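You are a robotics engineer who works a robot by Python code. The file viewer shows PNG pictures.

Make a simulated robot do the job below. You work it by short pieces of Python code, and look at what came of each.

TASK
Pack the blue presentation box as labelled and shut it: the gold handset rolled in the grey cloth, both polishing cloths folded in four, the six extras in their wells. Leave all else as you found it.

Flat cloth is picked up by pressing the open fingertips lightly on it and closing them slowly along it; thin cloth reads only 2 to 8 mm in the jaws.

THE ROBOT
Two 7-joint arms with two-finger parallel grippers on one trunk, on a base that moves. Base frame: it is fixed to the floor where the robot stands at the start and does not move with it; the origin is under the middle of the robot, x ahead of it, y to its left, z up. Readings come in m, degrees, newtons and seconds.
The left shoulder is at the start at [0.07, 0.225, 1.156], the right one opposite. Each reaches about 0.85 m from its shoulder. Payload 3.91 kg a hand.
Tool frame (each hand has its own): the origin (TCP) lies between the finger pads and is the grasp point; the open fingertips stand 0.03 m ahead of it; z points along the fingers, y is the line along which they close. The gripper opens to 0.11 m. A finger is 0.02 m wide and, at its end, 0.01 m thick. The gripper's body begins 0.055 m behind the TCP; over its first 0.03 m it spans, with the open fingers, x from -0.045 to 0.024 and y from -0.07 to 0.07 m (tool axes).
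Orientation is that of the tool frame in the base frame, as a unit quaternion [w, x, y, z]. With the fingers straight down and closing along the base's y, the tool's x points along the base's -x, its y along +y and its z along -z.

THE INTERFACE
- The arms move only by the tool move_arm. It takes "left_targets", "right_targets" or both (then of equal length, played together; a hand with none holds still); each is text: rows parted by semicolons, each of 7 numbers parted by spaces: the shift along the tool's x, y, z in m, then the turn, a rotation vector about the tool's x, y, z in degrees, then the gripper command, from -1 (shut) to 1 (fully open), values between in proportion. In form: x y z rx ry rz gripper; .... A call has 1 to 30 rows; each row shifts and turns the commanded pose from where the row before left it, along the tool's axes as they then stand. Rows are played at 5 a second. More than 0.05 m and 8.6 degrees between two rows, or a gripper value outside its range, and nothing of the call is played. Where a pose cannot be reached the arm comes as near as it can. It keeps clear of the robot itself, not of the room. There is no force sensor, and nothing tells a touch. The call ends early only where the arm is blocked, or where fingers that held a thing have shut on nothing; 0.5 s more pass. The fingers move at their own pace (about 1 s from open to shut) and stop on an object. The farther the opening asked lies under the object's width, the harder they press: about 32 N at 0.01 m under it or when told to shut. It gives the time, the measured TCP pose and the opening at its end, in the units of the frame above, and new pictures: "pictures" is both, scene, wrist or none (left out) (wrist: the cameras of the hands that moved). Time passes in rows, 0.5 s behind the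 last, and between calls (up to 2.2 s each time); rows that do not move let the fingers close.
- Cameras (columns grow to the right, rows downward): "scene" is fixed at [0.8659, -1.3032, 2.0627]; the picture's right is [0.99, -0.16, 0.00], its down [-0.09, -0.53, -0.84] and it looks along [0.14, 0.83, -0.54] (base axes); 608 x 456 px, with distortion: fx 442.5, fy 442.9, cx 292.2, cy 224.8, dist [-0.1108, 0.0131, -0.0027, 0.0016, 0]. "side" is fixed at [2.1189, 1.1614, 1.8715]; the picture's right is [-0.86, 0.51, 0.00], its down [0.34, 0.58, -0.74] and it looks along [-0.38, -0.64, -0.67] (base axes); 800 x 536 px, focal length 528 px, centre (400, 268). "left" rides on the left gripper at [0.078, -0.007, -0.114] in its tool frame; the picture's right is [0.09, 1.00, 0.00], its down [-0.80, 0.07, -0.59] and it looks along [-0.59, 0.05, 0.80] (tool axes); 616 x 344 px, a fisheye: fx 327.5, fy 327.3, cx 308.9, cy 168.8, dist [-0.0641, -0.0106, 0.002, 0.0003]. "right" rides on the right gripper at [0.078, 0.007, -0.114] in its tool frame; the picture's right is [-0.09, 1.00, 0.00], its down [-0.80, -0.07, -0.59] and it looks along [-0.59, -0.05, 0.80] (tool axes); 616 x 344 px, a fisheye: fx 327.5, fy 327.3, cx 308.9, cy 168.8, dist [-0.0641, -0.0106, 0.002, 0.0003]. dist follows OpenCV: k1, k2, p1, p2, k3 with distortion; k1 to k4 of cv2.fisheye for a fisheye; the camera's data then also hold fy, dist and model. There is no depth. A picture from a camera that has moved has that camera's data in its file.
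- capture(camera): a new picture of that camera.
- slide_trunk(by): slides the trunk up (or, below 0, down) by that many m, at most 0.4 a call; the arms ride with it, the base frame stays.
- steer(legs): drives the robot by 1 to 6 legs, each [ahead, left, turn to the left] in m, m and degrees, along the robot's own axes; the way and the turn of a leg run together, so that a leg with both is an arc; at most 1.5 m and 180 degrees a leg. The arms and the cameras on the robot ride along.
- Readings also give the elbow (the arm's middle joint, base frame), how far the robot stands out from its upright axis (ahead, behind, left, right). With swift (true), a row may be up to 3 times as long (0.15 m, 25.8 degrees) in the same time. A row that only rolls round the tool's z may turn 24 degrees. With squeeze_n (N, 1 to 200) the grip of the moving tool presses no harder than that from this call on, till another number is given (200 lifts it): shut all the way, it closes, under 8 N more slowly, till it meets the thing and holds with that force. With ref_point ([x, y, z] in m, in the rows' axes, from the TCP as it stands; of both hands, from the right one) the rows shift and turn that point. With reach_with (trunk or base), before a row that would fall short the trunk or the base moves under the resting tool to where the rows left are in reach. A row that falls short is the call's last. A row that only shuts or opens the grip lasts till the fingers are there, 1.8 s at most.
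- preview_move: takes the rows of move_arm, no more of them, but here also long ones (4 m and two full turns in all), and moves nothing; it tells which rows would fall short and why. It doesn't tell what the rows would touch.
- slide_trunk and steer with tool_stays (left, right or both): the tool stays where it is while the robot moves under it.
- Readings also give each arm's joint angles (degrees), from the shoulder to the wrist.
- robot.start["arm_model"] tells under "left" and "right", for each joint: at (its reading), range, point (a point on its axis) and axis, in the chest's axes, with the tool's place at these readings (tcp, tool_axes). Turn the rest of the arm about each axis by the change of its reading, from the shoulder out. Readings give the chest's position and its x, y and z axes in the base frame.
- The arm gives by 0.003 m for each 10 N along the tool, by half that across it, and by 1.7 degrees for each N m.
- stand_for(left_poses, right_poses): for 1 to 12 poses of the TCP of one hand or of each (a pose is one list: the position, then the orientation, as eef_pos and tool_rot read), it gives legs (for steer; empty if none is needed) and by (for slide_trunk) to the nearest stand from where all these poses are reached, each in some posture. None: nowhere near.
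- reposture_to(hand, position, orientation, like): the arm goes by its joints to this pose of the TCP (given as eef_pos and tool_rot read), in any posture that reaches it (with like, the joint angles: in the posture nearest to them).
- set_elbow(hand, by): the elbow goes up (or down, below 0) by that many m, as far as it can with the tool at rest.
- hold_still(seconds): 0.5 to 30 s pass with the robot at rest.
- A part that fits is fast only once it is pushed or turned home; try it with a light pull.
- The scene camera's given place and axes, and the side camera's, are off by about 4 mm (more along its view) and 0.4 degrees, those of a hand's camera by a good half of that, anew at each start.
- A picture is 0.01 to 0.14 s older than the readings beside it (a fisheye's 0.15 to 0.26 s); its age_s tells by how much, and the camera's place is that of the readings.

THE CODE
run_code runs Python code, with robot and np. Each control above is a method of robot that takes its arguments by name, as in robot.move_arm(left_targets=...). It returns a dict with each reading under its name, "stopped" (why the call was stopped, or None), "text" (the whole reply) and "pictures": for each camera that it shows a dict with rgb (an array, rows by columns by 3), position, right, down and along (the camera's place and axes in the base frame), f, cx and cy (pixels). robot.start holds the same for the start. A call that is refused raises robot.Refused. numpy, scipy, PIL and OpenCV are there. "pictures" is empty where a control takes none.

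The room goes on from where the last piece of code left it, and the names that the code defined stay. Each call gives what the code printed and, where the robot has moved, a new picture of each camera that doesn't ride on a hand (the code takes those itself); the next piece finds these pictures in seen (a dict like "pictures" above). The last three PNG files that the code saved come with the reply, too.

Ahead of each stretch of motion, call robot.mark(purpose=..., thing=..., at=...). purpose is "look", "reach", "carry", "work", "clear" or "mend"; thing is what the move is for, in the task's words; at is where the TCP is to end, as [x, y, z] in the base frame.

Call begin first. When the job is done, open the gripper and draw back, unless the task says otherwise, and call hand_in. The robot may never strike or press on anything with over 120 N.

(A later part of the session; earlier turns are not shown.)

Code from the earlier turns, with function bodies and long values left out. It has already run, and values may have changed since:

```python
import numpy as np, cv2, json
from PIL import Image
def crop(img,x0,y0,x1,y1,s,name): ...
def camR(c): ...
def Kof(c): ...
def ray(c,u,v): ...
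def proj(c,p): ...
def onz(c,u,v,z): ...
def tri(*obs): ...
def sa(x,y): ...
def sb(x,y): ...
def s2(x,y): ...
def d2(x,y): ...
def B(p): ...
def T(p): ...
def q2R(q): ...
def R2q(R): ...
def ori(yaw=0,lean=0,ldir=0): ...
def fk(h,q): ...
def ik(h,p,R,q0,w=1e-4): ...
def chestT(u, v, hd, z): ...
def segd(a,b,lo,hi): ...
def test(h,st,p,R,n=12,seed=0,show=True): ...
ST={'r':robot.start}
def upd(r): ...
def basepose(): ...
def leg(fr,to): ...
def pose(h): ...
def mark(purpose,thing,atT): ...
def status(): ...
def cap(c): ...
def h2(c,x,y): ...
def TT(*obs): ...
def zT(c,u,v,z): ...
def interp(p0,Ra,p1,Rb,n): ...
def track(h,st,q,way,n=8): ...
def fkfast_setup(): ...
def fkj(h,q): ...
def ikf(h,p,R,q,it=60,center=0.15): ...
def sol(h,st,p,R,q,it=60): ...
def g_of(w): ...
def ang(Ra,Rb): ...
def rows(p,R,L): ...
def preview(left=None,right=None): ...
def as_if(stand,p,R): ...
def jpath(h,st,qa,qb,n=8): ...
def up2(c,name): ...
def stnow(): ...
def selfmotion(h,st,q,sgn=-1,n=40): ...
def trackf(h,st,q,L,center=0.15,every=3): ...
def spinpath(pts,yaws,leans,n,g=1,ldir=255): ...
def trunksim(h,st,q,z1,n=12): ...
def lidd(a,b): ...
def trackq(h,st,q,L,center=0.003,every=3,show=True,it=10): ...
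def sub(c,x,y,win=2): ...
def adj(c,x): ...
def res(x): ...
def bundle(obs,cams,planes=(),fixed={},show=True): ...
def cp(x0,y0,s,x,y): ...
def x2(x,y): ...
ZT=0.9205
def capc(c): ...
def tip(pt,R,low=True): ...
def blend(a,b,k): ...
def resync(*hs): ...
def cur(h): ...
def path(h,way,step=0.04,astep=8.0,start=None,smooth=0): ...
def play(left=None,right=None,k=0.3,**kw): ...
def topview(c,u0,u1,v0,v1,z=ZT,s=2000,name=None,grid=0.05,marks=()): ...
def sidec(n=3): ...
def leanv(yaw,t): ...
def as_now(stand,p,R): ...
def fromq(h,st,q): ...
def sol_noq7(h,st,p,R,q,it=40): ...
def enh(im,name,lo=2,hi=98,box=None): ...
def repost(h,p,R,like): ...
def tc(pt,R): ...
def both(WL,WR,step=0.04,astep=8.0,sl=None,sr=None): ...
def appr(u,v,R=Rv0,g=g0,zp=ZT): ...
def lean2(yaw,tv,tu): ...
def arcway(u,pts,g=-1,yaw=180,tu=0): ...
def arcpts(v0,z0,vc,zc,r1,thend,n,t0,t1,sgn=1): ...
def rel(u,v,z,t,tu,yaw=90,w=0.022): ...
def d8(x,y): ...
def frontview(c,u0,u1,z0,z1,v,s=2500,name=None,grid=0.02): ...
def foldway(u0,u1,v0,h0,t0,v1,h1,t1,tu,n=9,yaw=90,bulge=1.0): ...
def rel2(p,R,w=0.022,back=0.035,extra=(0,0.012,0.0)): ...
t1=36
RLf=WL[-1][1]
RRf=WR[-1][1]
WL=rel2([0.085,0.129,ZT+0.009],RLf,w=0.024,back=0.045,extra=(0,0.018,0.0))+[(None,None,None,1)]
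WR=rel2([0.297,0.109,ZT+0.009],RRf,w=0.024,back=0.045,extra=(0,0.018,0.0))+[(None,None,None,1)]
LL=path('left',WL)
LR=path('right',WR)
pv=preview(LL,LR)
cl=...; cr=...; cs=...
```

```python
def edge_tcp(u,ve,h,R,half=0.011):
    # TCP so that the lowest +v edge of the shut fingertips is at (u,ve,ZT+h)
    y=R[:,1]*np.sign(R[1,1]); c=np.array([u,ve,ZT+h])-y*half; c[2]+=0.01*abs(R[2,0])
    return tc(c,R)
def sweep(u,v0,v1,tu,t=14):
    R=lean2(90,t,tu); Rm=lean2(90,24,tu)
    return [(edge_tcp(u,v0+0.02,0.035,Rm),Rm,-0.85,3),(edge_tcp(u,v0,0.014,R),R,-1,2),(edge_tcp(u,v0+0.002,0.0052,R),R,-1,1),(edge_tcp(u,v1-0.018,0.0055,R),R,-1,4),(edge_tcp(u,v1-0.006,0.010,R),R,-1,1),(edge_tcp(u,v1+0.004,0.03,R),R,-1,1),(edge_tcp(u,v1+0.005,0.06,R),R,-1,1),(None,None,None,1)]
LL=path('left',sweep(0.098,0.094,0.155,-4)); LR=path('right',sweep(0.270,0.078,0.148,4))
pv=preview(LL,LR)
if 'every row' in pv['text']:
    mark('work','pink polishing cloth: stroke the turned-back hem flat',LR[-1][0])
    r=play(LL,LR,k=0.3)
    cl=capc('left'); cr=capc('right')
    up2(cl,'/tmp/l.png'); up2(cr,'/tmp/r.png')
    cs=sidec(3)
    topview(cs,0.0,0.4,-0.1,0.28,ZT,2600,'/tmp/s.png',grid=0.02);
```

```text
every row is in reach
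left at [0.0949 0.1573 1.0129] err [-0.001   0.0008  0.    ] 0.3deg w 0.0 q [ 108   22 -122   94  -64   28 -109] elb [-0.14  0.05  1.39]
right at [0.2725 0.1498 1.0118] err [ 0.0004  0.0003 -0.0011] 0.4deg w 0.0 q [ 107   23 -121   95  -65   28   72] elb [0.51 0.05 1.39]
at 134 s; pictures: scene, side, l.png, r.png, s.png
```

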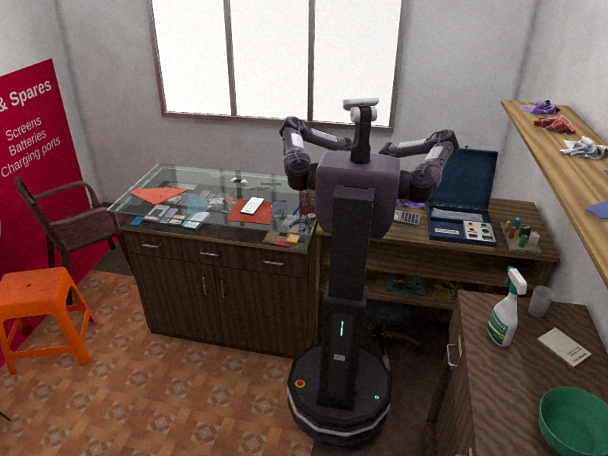

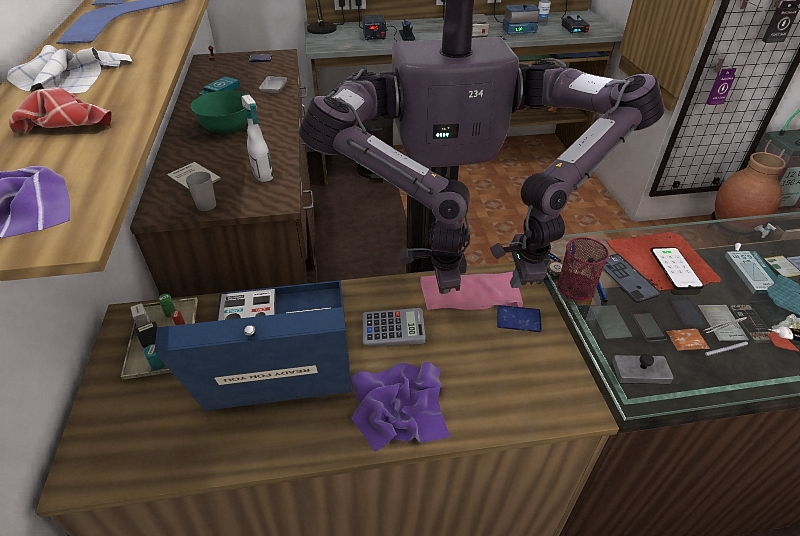

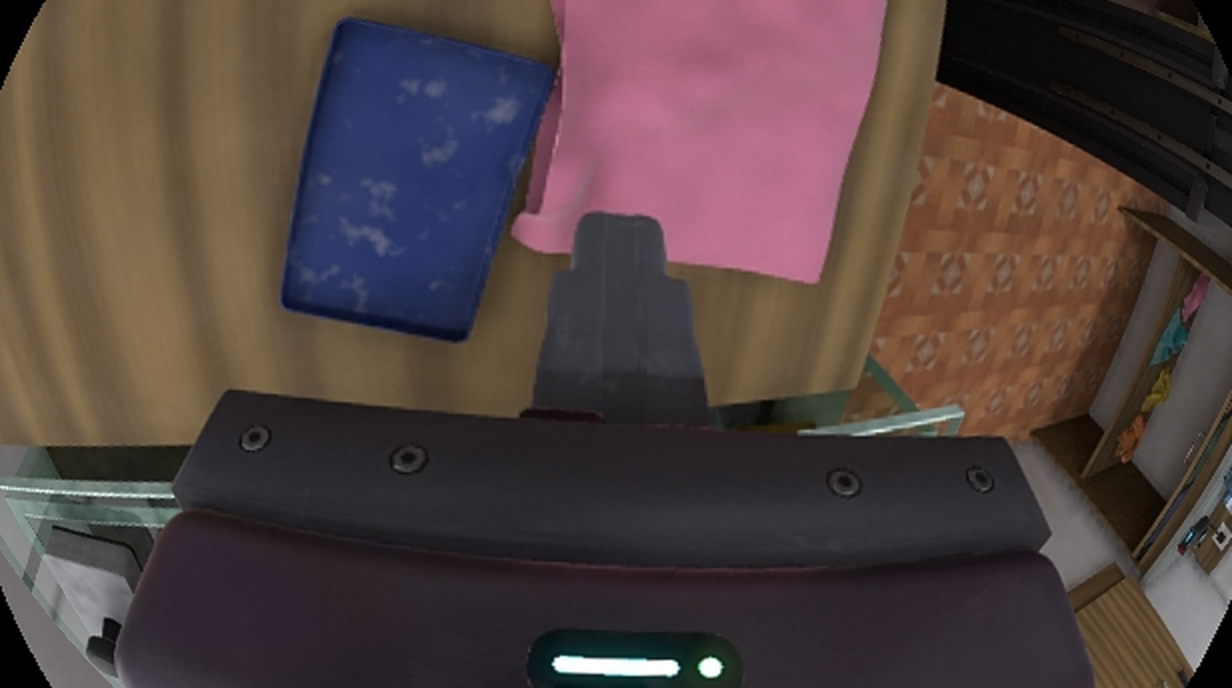

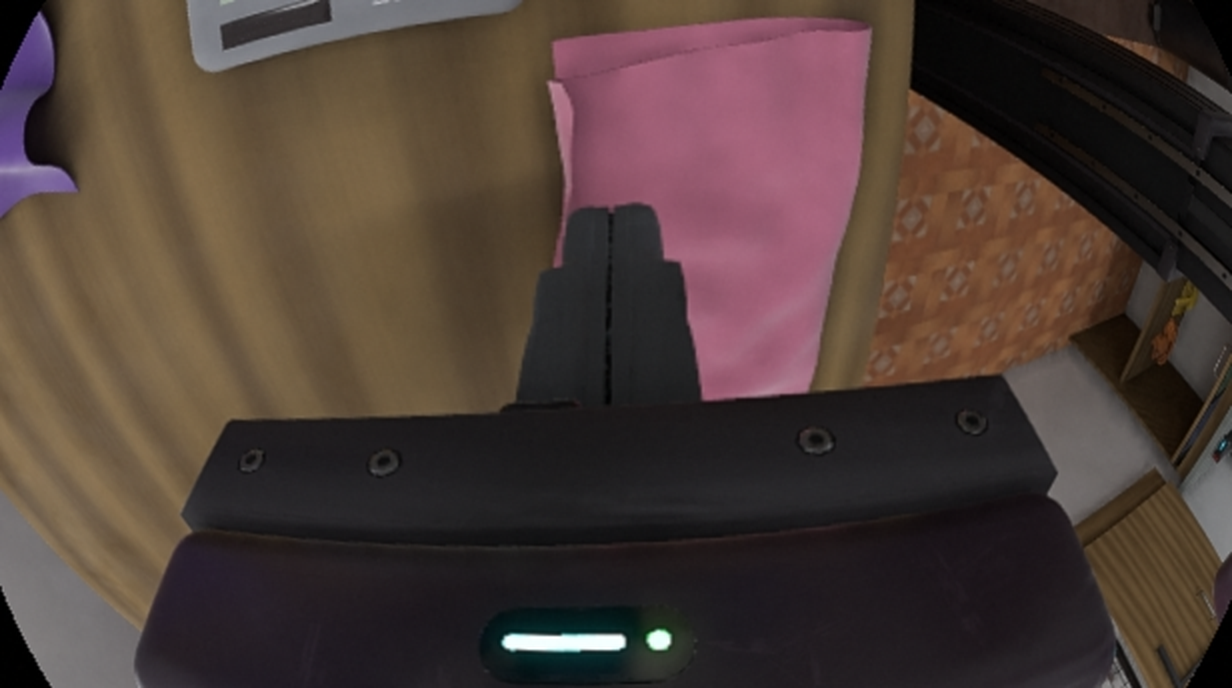

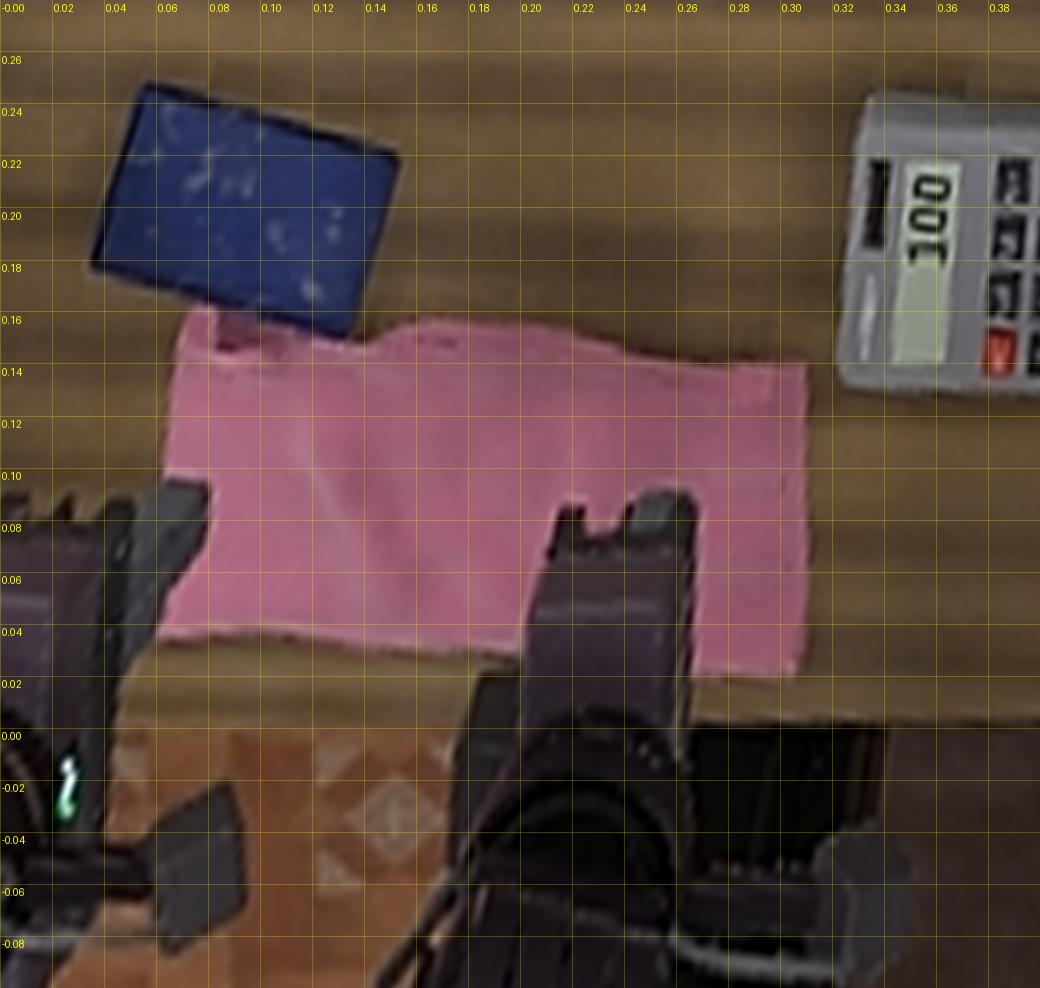

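```python
a=topview(cl,0.03,0.18,0.0,0.2,ZT+0.003,4500,'/tmp/l.png',grid=0.01)
b=topview(cr,0.18,0.33,0.0,0.2,ZT+0.003,4500,'/tmp/r.png',grid=0.01)
Image.fromarray(np.hstack([np.array(Image.open('/tmp/l.png')),np.array(Image.open('/tmp/r.png'))])).save('/tmp/lr.png')
import os; os.remove('/tmp/l.png'); os.remove('/tmp/r.png')
```

```text
at 134 s; pictures: lr.png
```

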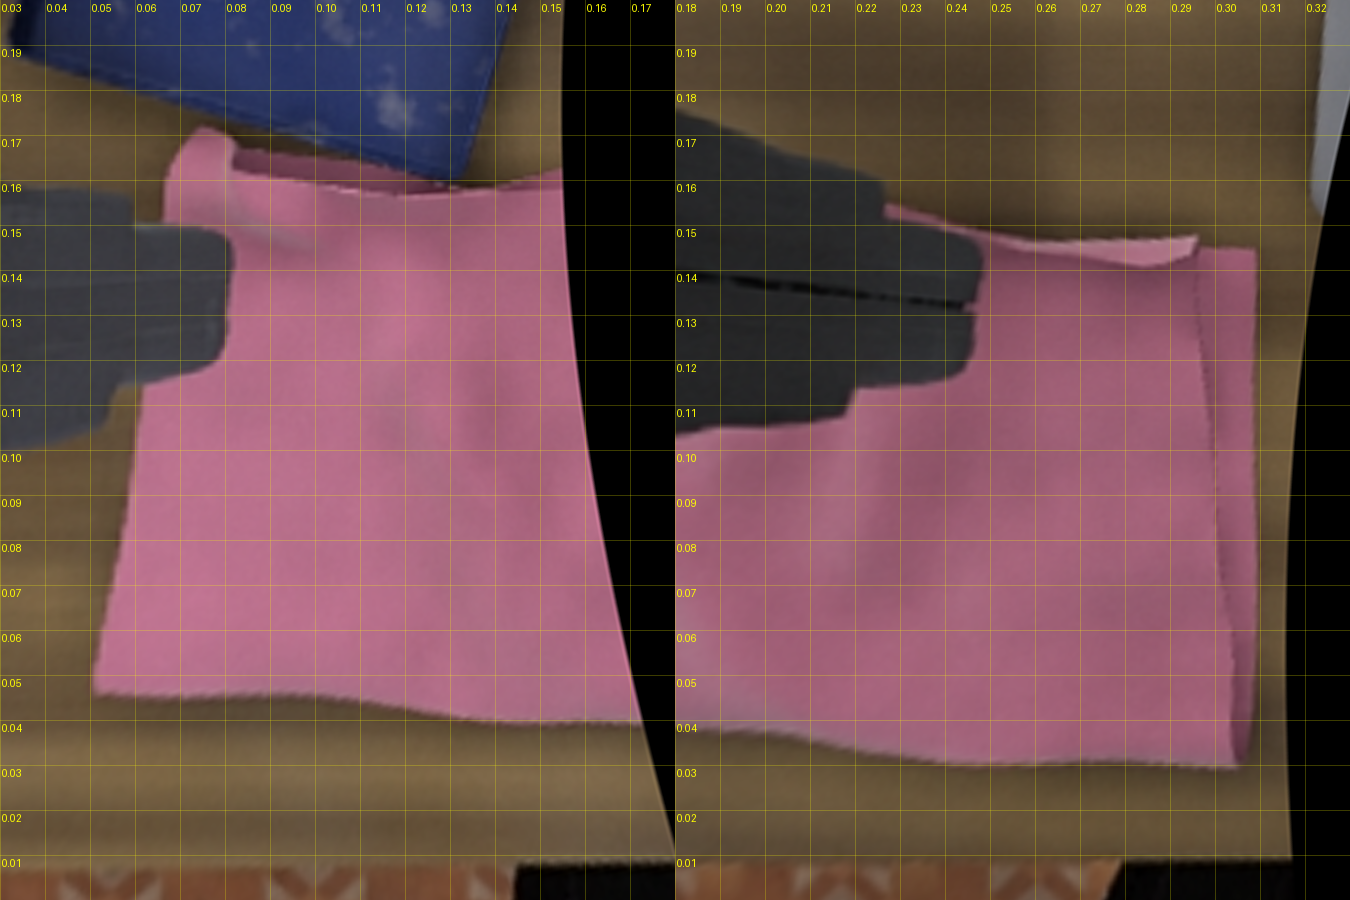

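```python
Rm=lean2(175.5,0,0); pm=np.array([0.1835,0.093]); g=g_of(0.044)
RLp=lean2(90,0,-4)
WR=[(tc([*pm,ZT+0.035],Rm),Rm,g,11),(tc([*pm,ZT+0.0014],Rm),Rm,g,3),(None,None,None,1)]
WL=[(tc([0.02,0.25,ZT+0.13],RLp),RLp,g_of(0.034),7)]
LL=path('left',WL); LR=path('right',WR)
pv=preview(LL,LR)
if 'every row' in pv['text']:
    mark('reach','pink polishing cloth: middle of the folded strip',LR[-1][0])
    r=play(LL,LR,k=0)
    cr=capc('right'); up2(cr,'/tmp/r.png')
    cs=sidec(3)
    topview(cs,0.0,0.4,-0.1,0.28,ZT,2600,'/tmp/s.png',grid=0.02);
```

```text
Traceback (most recent call last):
  File "code91", line 6, in <module>
    pv=preview(LL,LR)
  File "code10", line 30, in preview
    r=robot.preview_move(**kw); print(r['text']); return r
Refused: give rows for one hand, or as many for the one as for the other
at 134 s; pictures: none, as the robot has not moved
```

```python
_preview0=preview
def preview(left=None,right=None):
    if left and right:
        n=max(len(left),len(right)); left=list(left)+[left[-1]]*(n-len(left)); right=list(right)+[right[-1]]*(n-len(right))
    return _preview0(left,right)
pv=preview(LL,LR)
if 'every row' in pv['text']:
    mark('reach','pink polishing cloth: middle of the folded strip',LR[-1][0])
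    r=play(LL,LR,k=0)
    cr=capc('right'); up2(cr,'/tmp/r.png')
    cs=sidec(3)
    topview(cs,0.0,0.4,-0.1,0.28,ZT,2600,'/tmp/s.png',grid=0.02);
```

```text
every row is in reach
left at [0.018  0.2506 1.0807] err [0.0001 0.0006 0.0003] 0.3deg w 0.0339 q [ 117   28 -126   88  -65   26 -122] elb [-0.17  0.02  1.43]
right at [0.1828 0.0922 0.9521] err [-0.0007 -0.0008  0.0002] 0.3deg w 0.0441 q [ 110    2 -130  105  -48    9   15] elb [0.4  0.06 1.4 ]
at 137 s; pictures: scene, side, r.png, s.png
```

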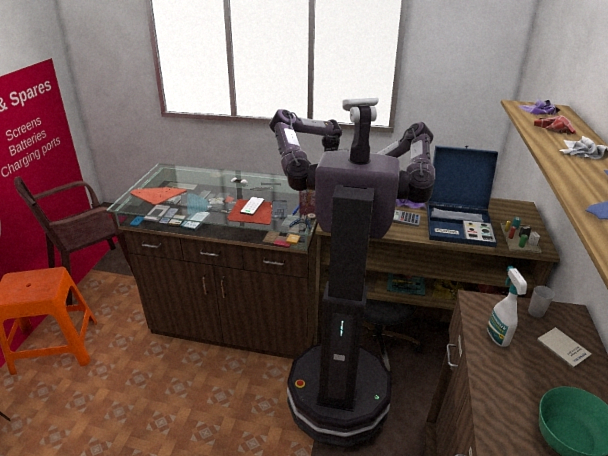

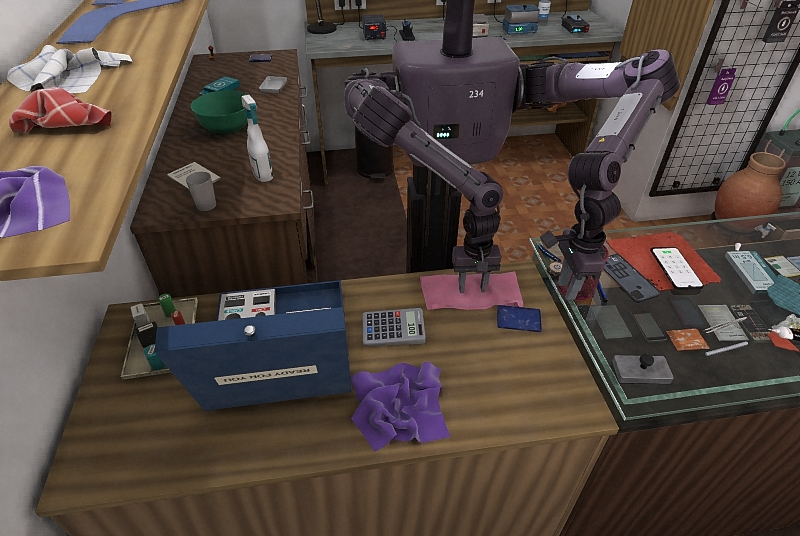

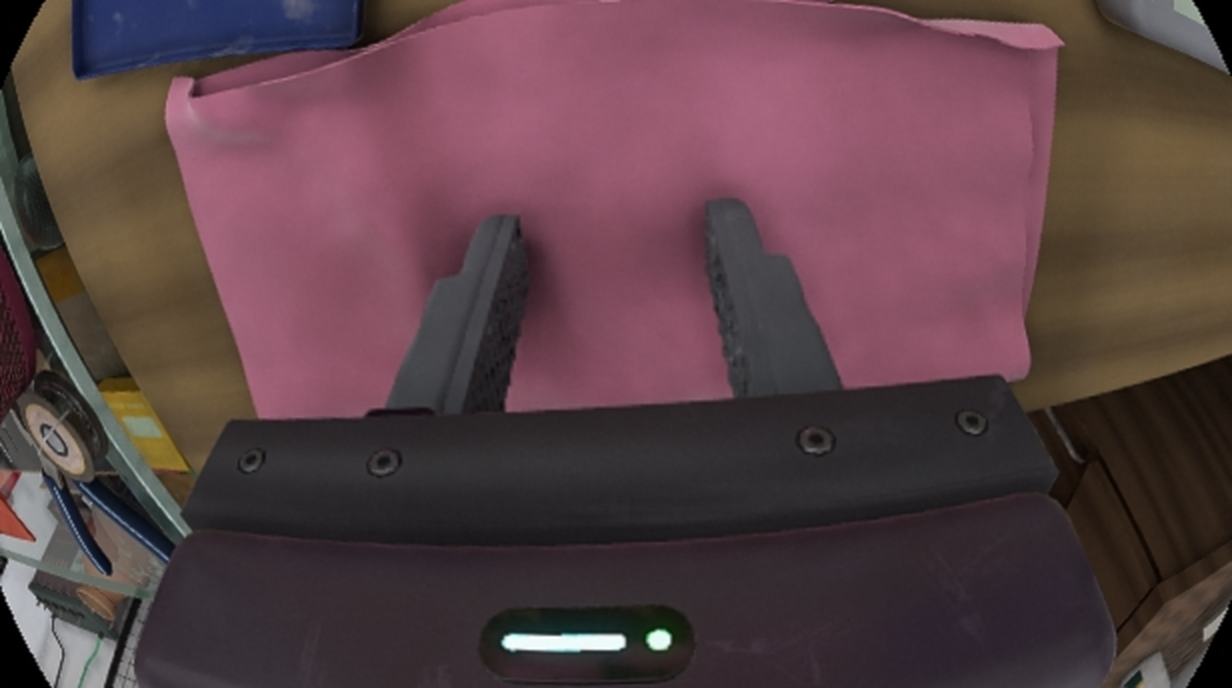

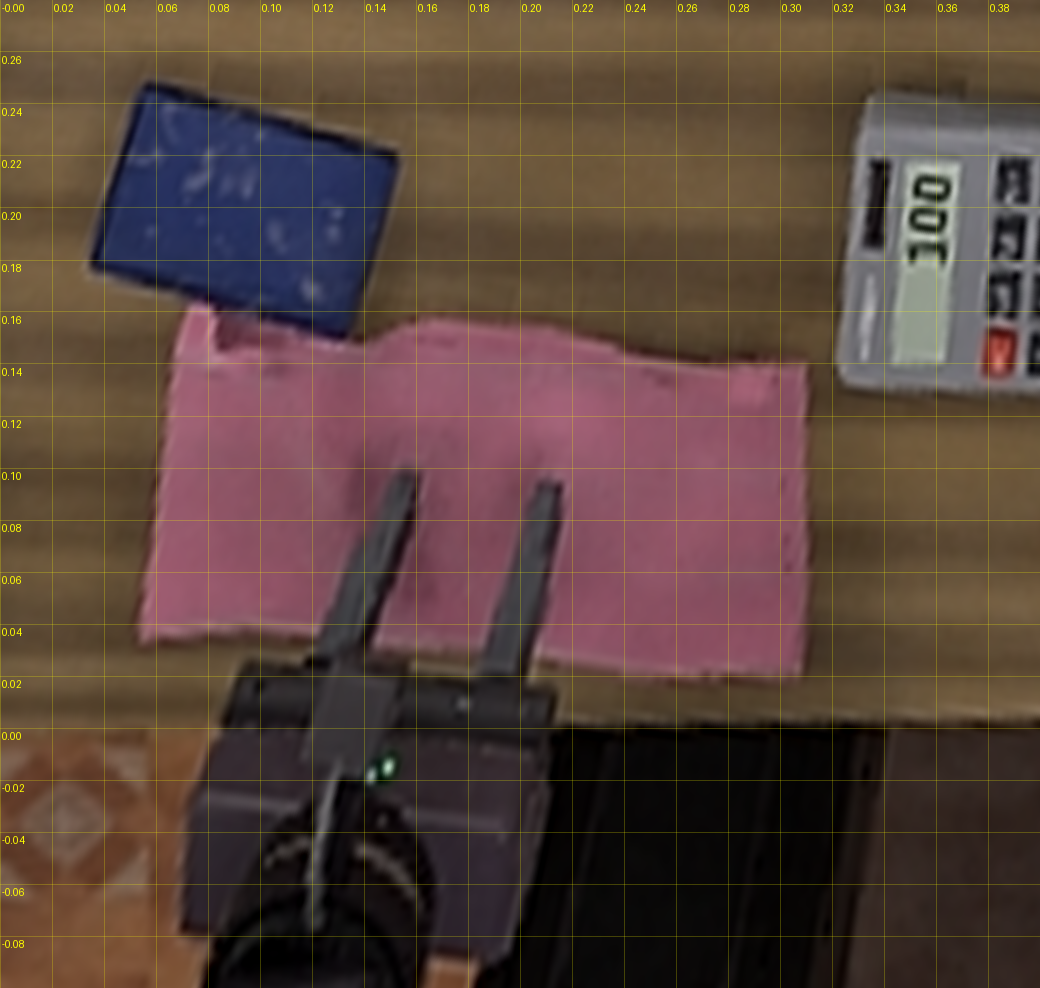

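```python
p1=tc([*pm,ZT+0.0001],Rm)
LR=path('right',[(p1,Rm,g,1),(p1,Rm,-1,8),(p1,Rm,-1,3)])
mark('work','pink polishing cloth: pinch the middle line (second fold)',p1)
r=play(right=LR,k=0)
cr=capc('right'); up2(cr,'/tmp/r.png')
cs=sidec(3)
crop(cs['rgb'],405,240,545,330,8,'/tmp/s.png')
```

```text
right at [0.183  0.0926 0.952 ] err [-0.0005 -0.0004  0.0014] 0.3deg w 0.0094 q [ 109    2 -130  105  -48   10   14] elb [0.4  0.06 1.4 ]
at 146 s; pictures: scene, side, r.png, s.png
```

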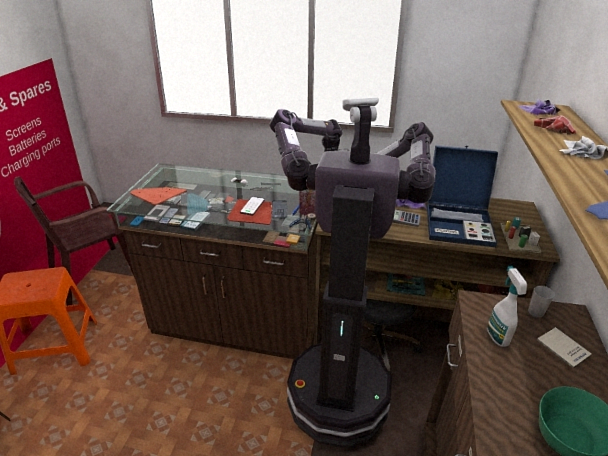

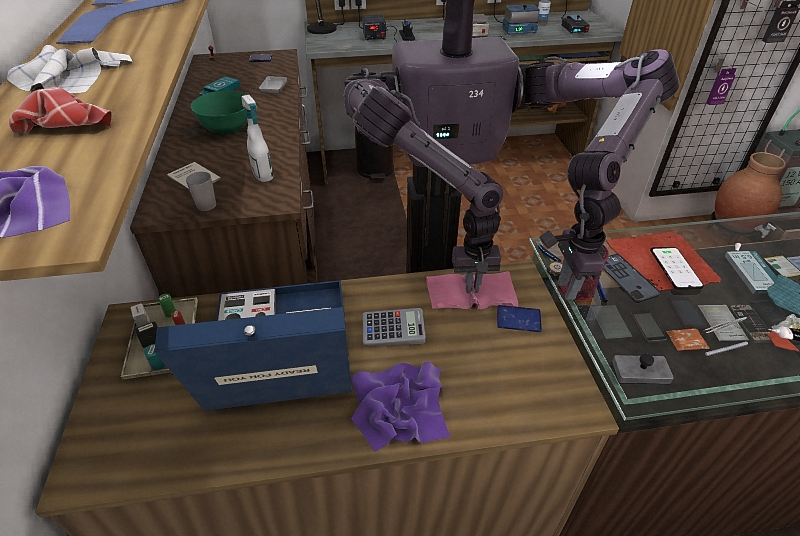

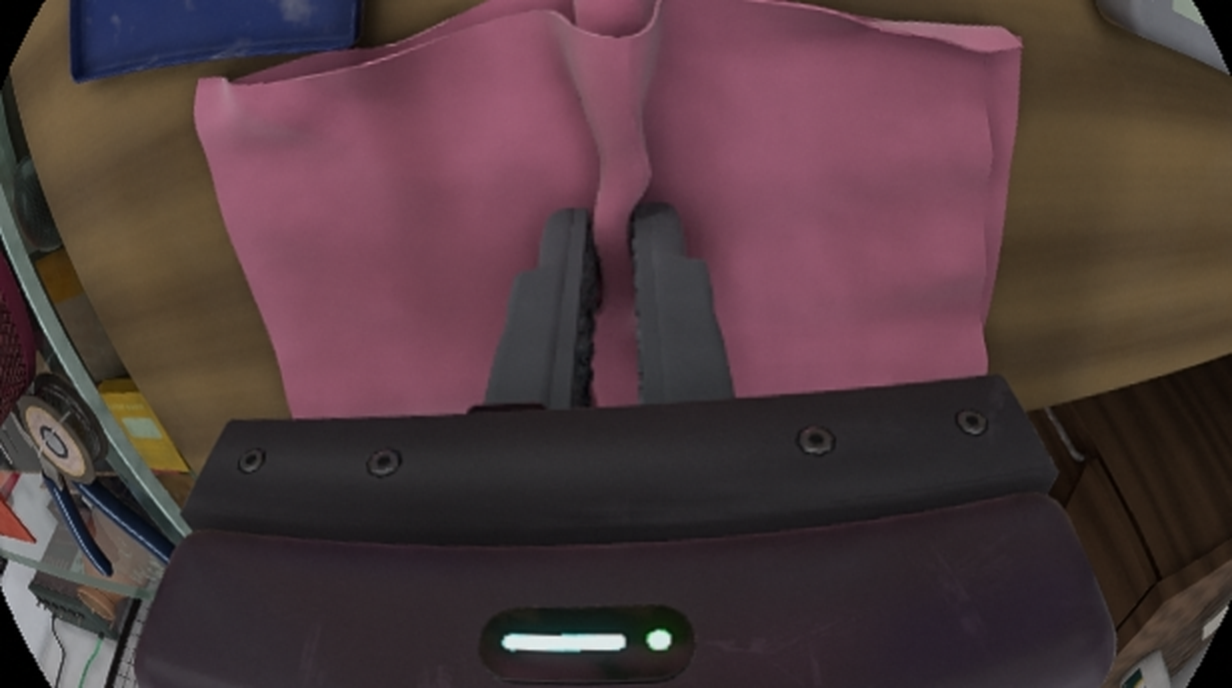

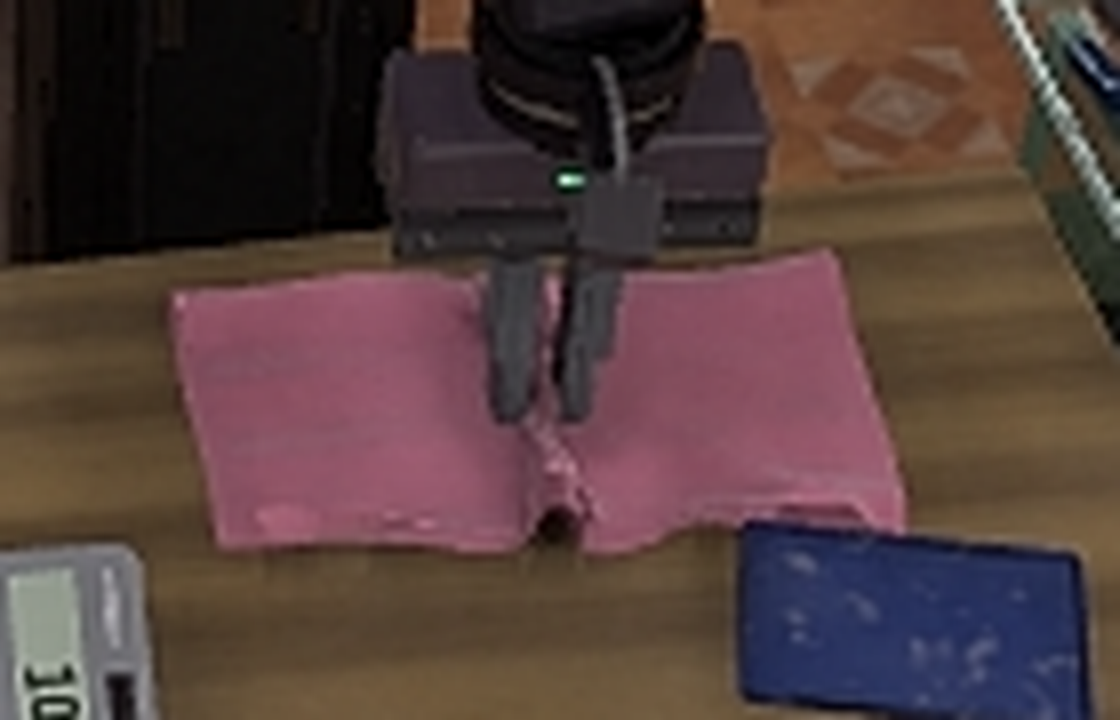

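```python
def cw(pts,g=-1,yaw=180):
    W=[]
    for (u,v,z,tu,*n) in pts:
        R=lean2(yaw,0,tu); W.append((tc([u,v,z],R),R,g,*n))
    return W
W=[(tc([*pm,ZT+0.15],Rm),Rm,-1)]+cw([(0.35,0.115,ZT+0.15,0),(0.49,0.121,1.050,0),(0.55,0.121,1.035,8),(0.60,0.121,1.00,22),(0.63,0.121,0.965,34),(0.645,0.121,0.94,42)])
LR=path('right',W)
st=stnow(); q=ST['r']['right_joint angles']
_=trackq('right',st,q,LR,center=0.04,it=14,every=2)
for z1 in (1.22,1.17):
    print('chest',z1)
    o=trackq('right',st,q,LR[:4],center=0.04,it=14,show=False)
    q1=trunksim('right',st,o[-1][0],z1)
    _=trackq('right',(*st[:3],z1),q1,LR[4:],center=0.04,it=14,every=2)
```

```text
0 [0.18 0.09 0.99] 0.000 [ 112.    4. -126.  106.  -52.   13.   14.] [0.42 0.05 1.42] shelf 0.37 lid 0.40
2 [0.18 0.09 1.06] 0.000 [ 119.    9. -118.  110.  -59.   20.   14.] [0.44 0.04 1.45] shelf 0.35 lid 0.43
4 [0.22 0.1  1.1 ] 0.000 [ 124.   17. -117.  114.  -62.   24.    9.] [0.48 0.02 1.47] shelf 0.31 lid 0.42
6 [0.28 0.11 1.1 ] 0.000 [ 126.   28. -121.  118.  -64.   22.   -1.] [0.54 0.   1.47] shelf 0.25 lid 0.37
8 [0.35 0.12 1.1 ] 0.000 [ 128.   39. -125.  120.  -68.   20.  -14.] [ 0.59 -0.03  1.45] shelf 0.20 lid 0.32
10 [0.42 0.12 1.09] 0.000 [ 128.   51. -129.  120.  -72.   16.  -27.] [ 0.63 -0.06  1.43] shelf 0.15 lid 0.29
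12 [0.49 0.12 1.08] 0.000 [ 128.   62. -131.  116.  -77.   12.  -41.] [ 0.67 -0.1   1.4 ] shelf 0.12 lid 0.27
14 [0.55 0.12 1.06] 0.000 [ 125.   75. -129.  108.  -79.   14.  -59.] [ 0.7  -0.15  1.36] shelf 0.11 lid 0.26
16 [0.61 0.12 1.03] 0.000 [ 115.   81. -126.   92.  -75.   25.  -79.] [ 0.7  -0.16  1.33] shelf 0.13 lid 0.25
18 [0.65 0.12 0.99] 0.000 [ 102.   77. -125.   74.  -70.   43.  -92.] [ 0.7  -0.14  1.32] shelf 0.14 lid 0.23
19 [0.67 0.12 0.96] 0.000 [  92.   69. -127.   59.  -66.   59. -100.] [ 0.69 -0.11  1.31] shelf 0.16 lid 0.22
chest 1.22
  trunk 1.28 0.000 [ 127.   12. -112.  110.  -64.   29.   12.] [0.45 0.02 1.46]
  trunk 1.25 0.000 [ 130.   13. -110.  109.  -66.   33.   11.] [0.46 0.   1.44]
  trunk 1.22 0.000 [ 133.   13. -109.  108.  -69.   38.   10.] [ 0.46 -0.01  1.42]
0 [0.22 0.1  1.1 ] 0.000 [ 135.   18. -111.  111.  -69.   37.    6.] [ 0.49 -0.02  1.42] shelf 0.30 lid 0.42
2 [0.28 0.11 1.1 ] 0.000 [ 138.   29. -116.  116.  -71.   36.   -4.] [ 0.54 -0.04  1.41] shelf 0.25 lid 0.37
4 [0.35 0.12 1.1 ] 0.000 [ 140.   38. -122.  118.  -75.   35.  -17.] [ 0.58 -0.06  1.4 ] shelf 0.21 lid 0.32
6 [0.42 0.12 1.09] 0.000 [ 143.   49. -128.  118.  -79.   31.  -29.] [ 0.62 -0.09  1.38] shelf 0.17 lid 0.29
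8 [0.49 0.12 1.08] 0.001 [ 145.   58. -134.  115.  -84.   26.  -42.] [ 0.66 -0.12  1.35] shelf 0.15 lid 0.27
10 [0.55 0.12 1.06] 0.005 [ 151.   68. -144.  108.  -84.   27.  -59.] [ 0.68 -0.15  1.32] shelf 0.15 lid 0.26
12 [0.61 0.12 1.03] 0.008 [ 147.   77. -146.   93.  -84.   32.  -78.] [ 0.7  -0.17  1.27] shelf 0.17 lid 0.24
14 [0.65 0.12 0.99] 0.000 [ 130.   77. -140.   77.  -83.   44.  -94.] [ 0.7  -0.16  1.26] shelf 0.19 lid 0.23
15 [0.67 0.12 0.96] 0.000 [ 118.   72. -141.   65.  -81.   59. -103.] [ 0.69 -0.13  1.26] shelf 0.19 lid 0.22
chest 1.17
  trunk 1.27 0.000 [ 128.   12. -111.  110.  -65.   31.   12.] [0.46 0.01 1.45]
  trunk 1.22 0.000 [ 134.   13. -109.  108.  -69.   38.   10.] [ 0.46 -0.01  1.42]
  trunk 1.17 0.000 [ 139.   13. -107.  104.  -72.   45.    6.] [ 0.46 -0.03  1.39]
0 [0.22 0.1  1.1 ] 0.000 [ 141.   18. -110.  108.  -72.   45.    2.] [ 0.48 -0.04  1.39] shelf 0.30 lid 0.42
2 [0.28 0.11 1.1 ] 0.000 [ 144.   28. -116.  113.  -74.   44.   -8.] [ 0.53 -0.06  1.39] shelf 0.26 lid 0.37
4 [0.35 0.12 1.1 ] 0.000 [ 147.   36. -123.  114.  -78.   43.  -21.] [ 0.57 -0.08  1.38] shelf 0.22 lid 0.32
6 [0.42 0.12 1.09] 0.000 [ 150.   45. -129.  115.  -82.   39.  -32.] [ 0.61 -0.11  1.36] shelf 0.19 lid 0.29
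8 [0.49 0.12 1.08] 0.001 [ 156.   52. -141.  112.  -84.   35.  -45.] [ 0.64 -0.13  1.34] shelf 0.17 lid 0.27
10 [0.55 0.12 1.06] 0.027 [ 160.   62. -147.  105.  -84.   34.  -60.] [ 0.67 -0.16  1.31] shelf 0.17 lid 0.26
12 [0.61 0.12 1.03] 0.052 [ 156.   73. -147.   92.  -84.   37.  -79.] [ 0.69 -0.17  1.25] shelf 0.18 lid 0.24
14 [0.65 0.12 0.99] 0.038 [ 143.   74. -147.   77.  -84.   48.  -94.] [ 0.7  -0.16  1.24] shelf 0.20 lid 0.22
15 [0.67 0.12 0.96] 0.030 [ 130.   70. -147.   66.  -84.   61. -106.] [ 0.69 -0.13  1.23] shelf 0.22 lid 0.21
at 146 s; pictures: none, as the robot has not moved
```

```python
LR=path('right',[(tc([*pm,ZT+0.02],Rm),Rm,-1,2),(tc([*pm,ZT+0.15],Rm),Rm,-1,5),(None,None,None,1)])
mark('work','pink polishing cloth: lift the middle so it folds in four',LR[-1][0])
r=play(right=LR,k=0.3)
cr=capc('right'); up2(cr,'/tmp/r.png')
cl=capc('left'); up2(cl,'/tmp/l.png')
cs=sidec(3)
crop(cs['rgb'],405,190,545,330,7,'/tmp/s.png')
```

```text
right at [0.1832 0.0926 1.0999] err [-0.0003 -0.0004 -0.0006] 0.3deg w 0.0094 q [ 128    9 -118  113  -56   26   16] elb [0.44 0.02 1.49]
at 149 s; pictures: scene, side, r.png, l.png, s.png
```

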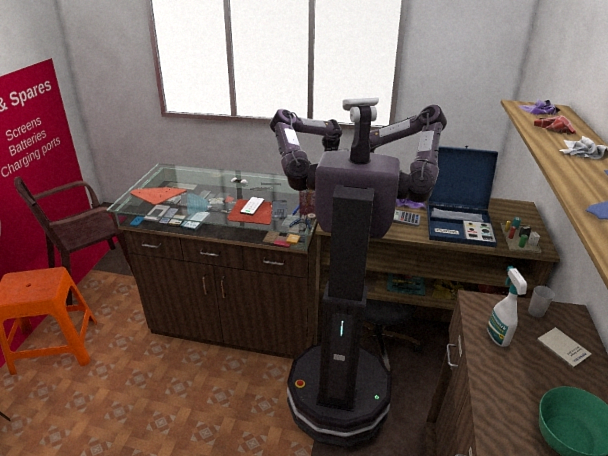

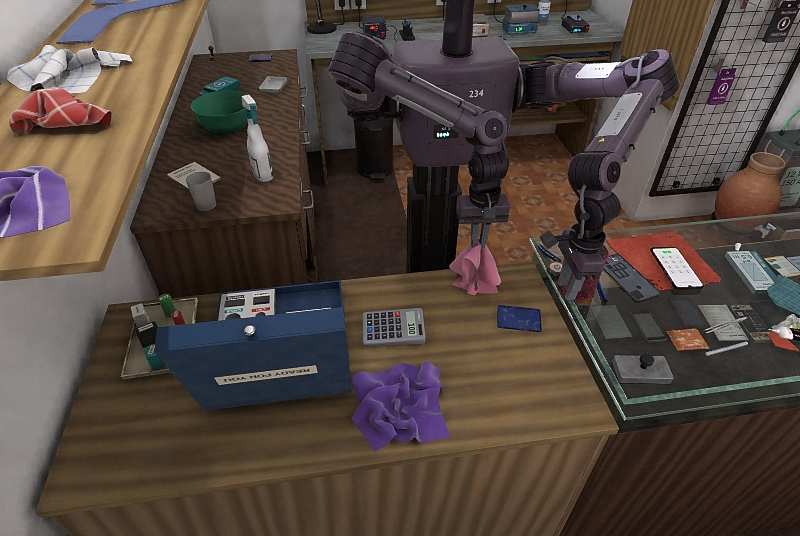

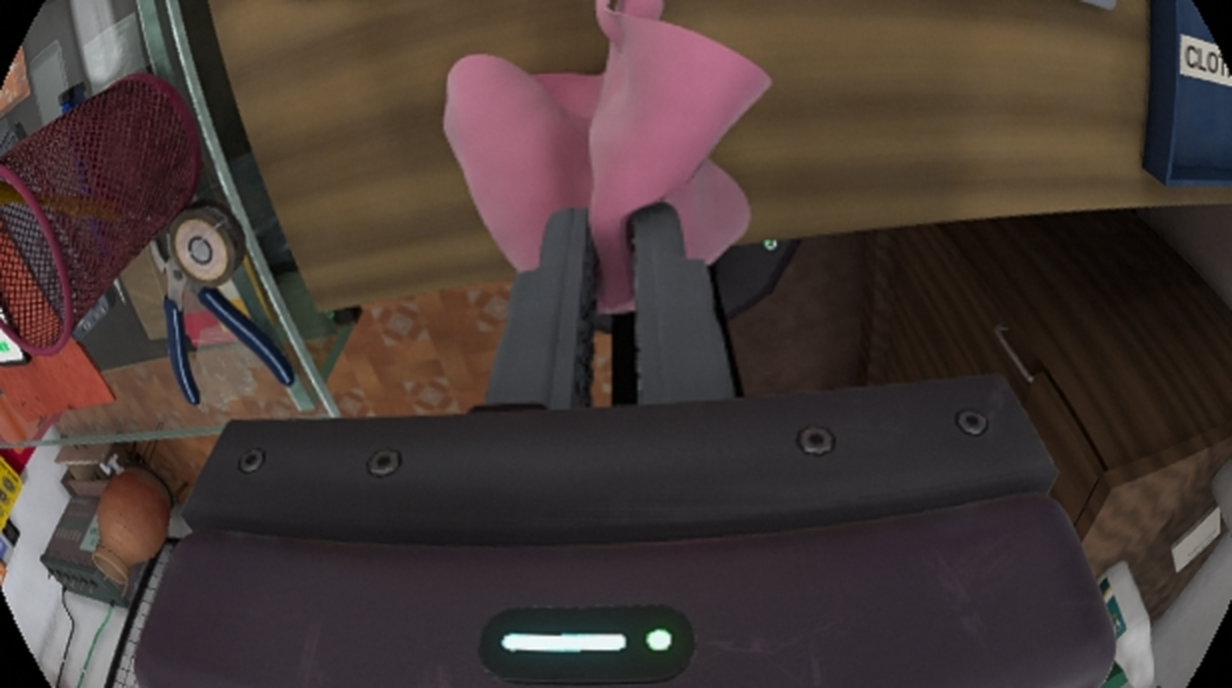

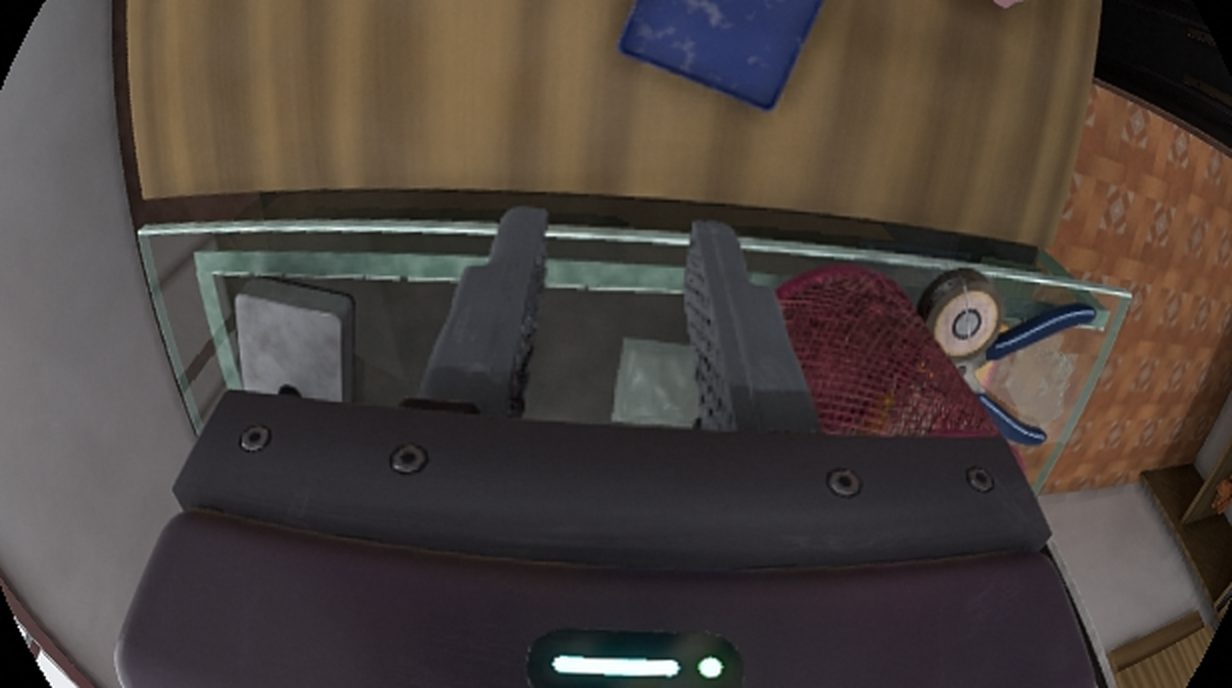

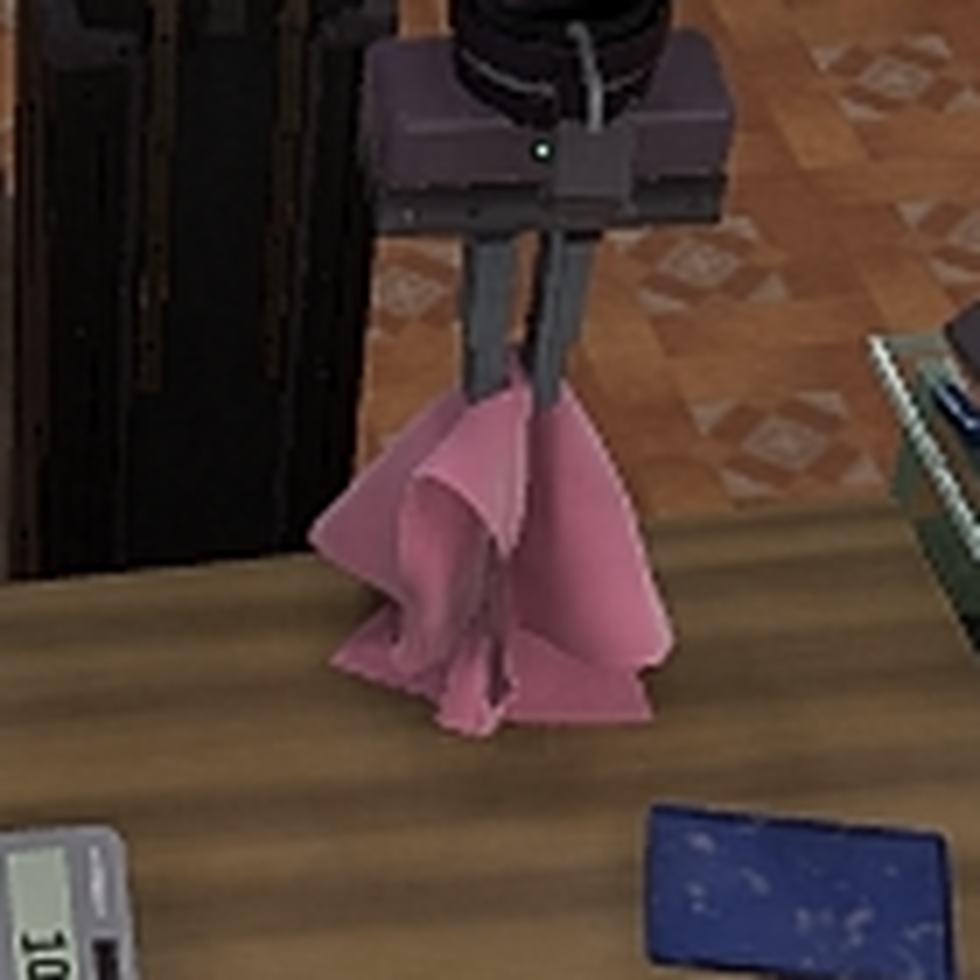

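```python
cs=sidec(8)
im=cs['rgb'].astype(float); 
crop(np.clip((im-40)*1.6,0,255).astype(np.uint8),440,235,510,305,14,'/tmp/s.png')
crs=[capc('right') for _ in range(4)]; im=np.mean([c['rgb'] for c in crs],0)
crop(np.clip((im-40)*1.7,0,255).astype(np.uint8),210,0,400,165,6,'/tmp/r.png')
print(TT(h2(cl,1008,6),(cs,*cp(405,190,7,652,718))))
print(TT(h2(cr,771,80),(cs,*cp(405,190,7,413,477))))
print(TT(h2(cr,750,215),(cs,*cp(405,190,7,310,540))))
print(TT(h2(cr,450,70),(cs,*cp(405,190,7,672,650))))
print(TT(h2(cr,605,12),(cs,*cp(405,190,7,505,555))))
```

```text
(array([0.111 , 0.0626, 0.8908]), [0.0121, 0.0121])
(array([0.2262, 0.1281, 1.0683]), [0.0006, 0.0006])
(array([0.2348, 0.0386, 0.9609]), [0.0011, 0.0011])
(array([0.1261, 0.1274, 0.9757]), [0.0, 0.0])
(array([0.1933, 0.145 , 1.0442]), [0.004, 0.004])
at 149 s; pictures: s.png, r.png
```

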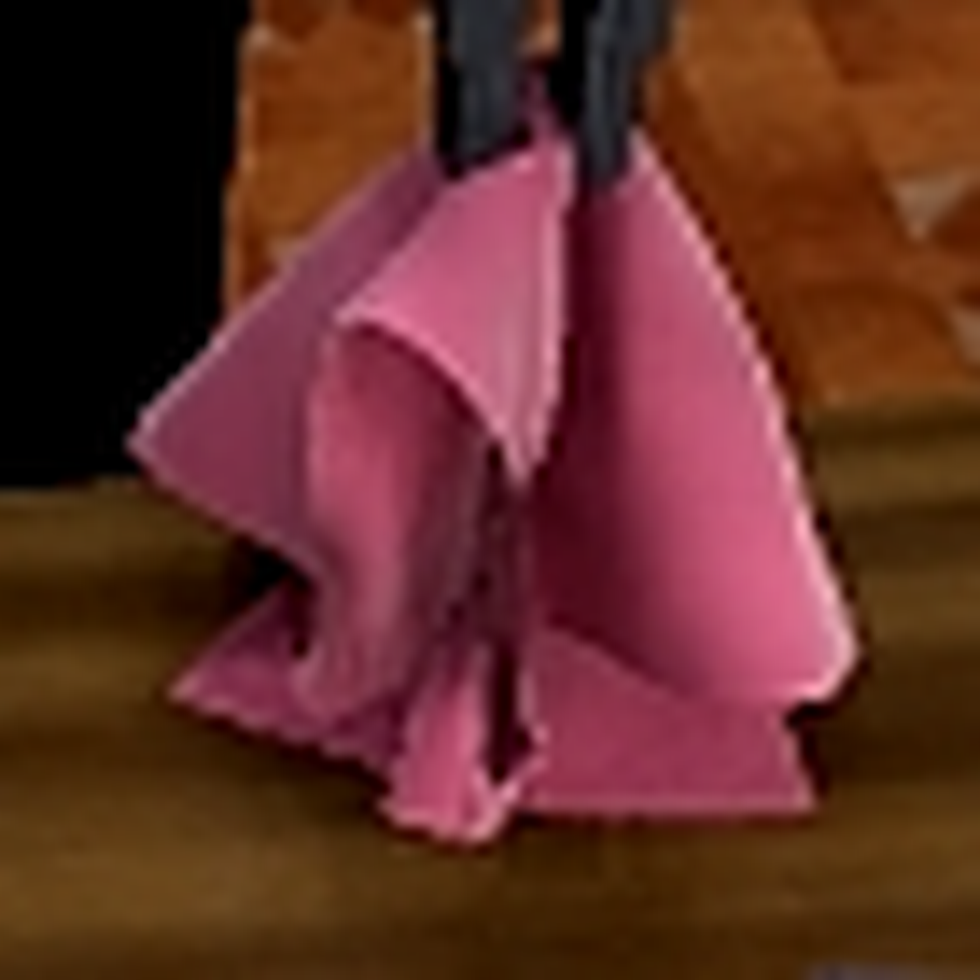

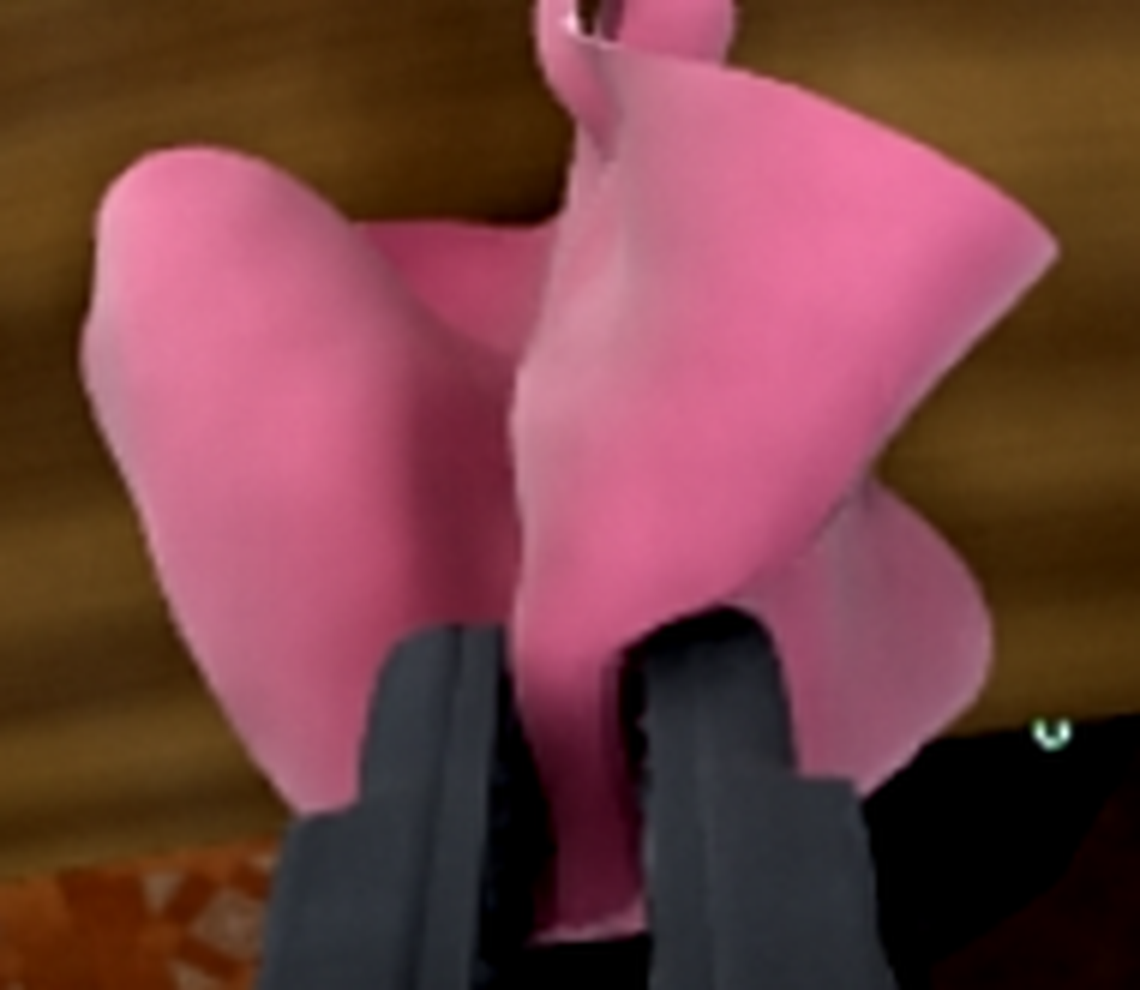

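```python
for xy in [(815,803),(520,812),(172,692),(470,842),(385,805),(783,720),(540,760),(290,585)]:
    print(xy,[zT(cs,*cp(440,235,14,*xy),z).round(3) for z in (ZT,ZT+0.03)])
print('left cam',zT(*h2(cl,1008,6),ZT).round(3),zT(*h2(cl,1008,6),ZT+0.03).round(3))
for xy in [(355,222),(545,228),(540,20),(732,20)]:
    print('right cam',xy,[zT(crs[0],*cp(210,0,6,*xy),z).round(3) for z in (ZT,ZT+0.03,ZT+0.06)])
sc=cap('scene'); crop(sc['rgb'],280,150,440,260,7,'/tmp/c.png')
crop(cl['rgb'],440,0,560,40,9,'/tmp/l.png')
```

```text
(815, 803) [array([0.12 , 0.105, 0.92 ]), array([0.132, 0.134, 0.95 ])]
(520, 812) [array([0.174, 0.1  , 0.92 ]), array([0.184, 0.129, 0.95 ])]
(172, 692) [array([0.23, 0.06, 0.92]), array([0.238, 0.091, 0.95 ])]
(470, 842) [array([0.185, 0.106, 0.92 ]), array([0.195, 0.135, 0.95 ])]
(385, 805) [array([0.198, 0.095, 0.92 ]), array([0.207, 0.124, 0.95 ])]
(783, 720) [array([0.12 , 0.083, 0.92 ]), array([0.132, 0.113, 0.95 ])]
(540, 760) [array([0.167, 0.087, 0.92 ]), array([0.177, 0.117, 0.95 ])]
(290, 585) [array([0.202, 0.035, 0.92 ]), array([0.211, 0.066, 0.95 ])]
left cam [0.114 0.069 0.92 ] [0.111 0.089 0.95 ]
right cam (355, 222) [array([0.15 , 0.107, 0.92 ]), array([0.155, 0.113, 0.95 ]), array([0.159, 0.12 , 0.98 ])]
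right cam (545, 228) [array([0.178, 0.101, 0.92 ]), array([0.18 , 0.108, 0.95 ]), array([0.182, 0.115, 0.98 ])]
right cam (540, 20) [array([0.183, 0.134, 0.92 ]), array([0.184, 0.138, 0.95 ]), array([0.186, 0.141, 0.98 ])]
right cam (732, 20) [array([0.211, 0.13 , 0.92 ]), array([0.21 , 0.134, 0.95 ]), array([0.208, 0.138, 0.98 ])]
at 149 s; pictures: c.png, l.png
```

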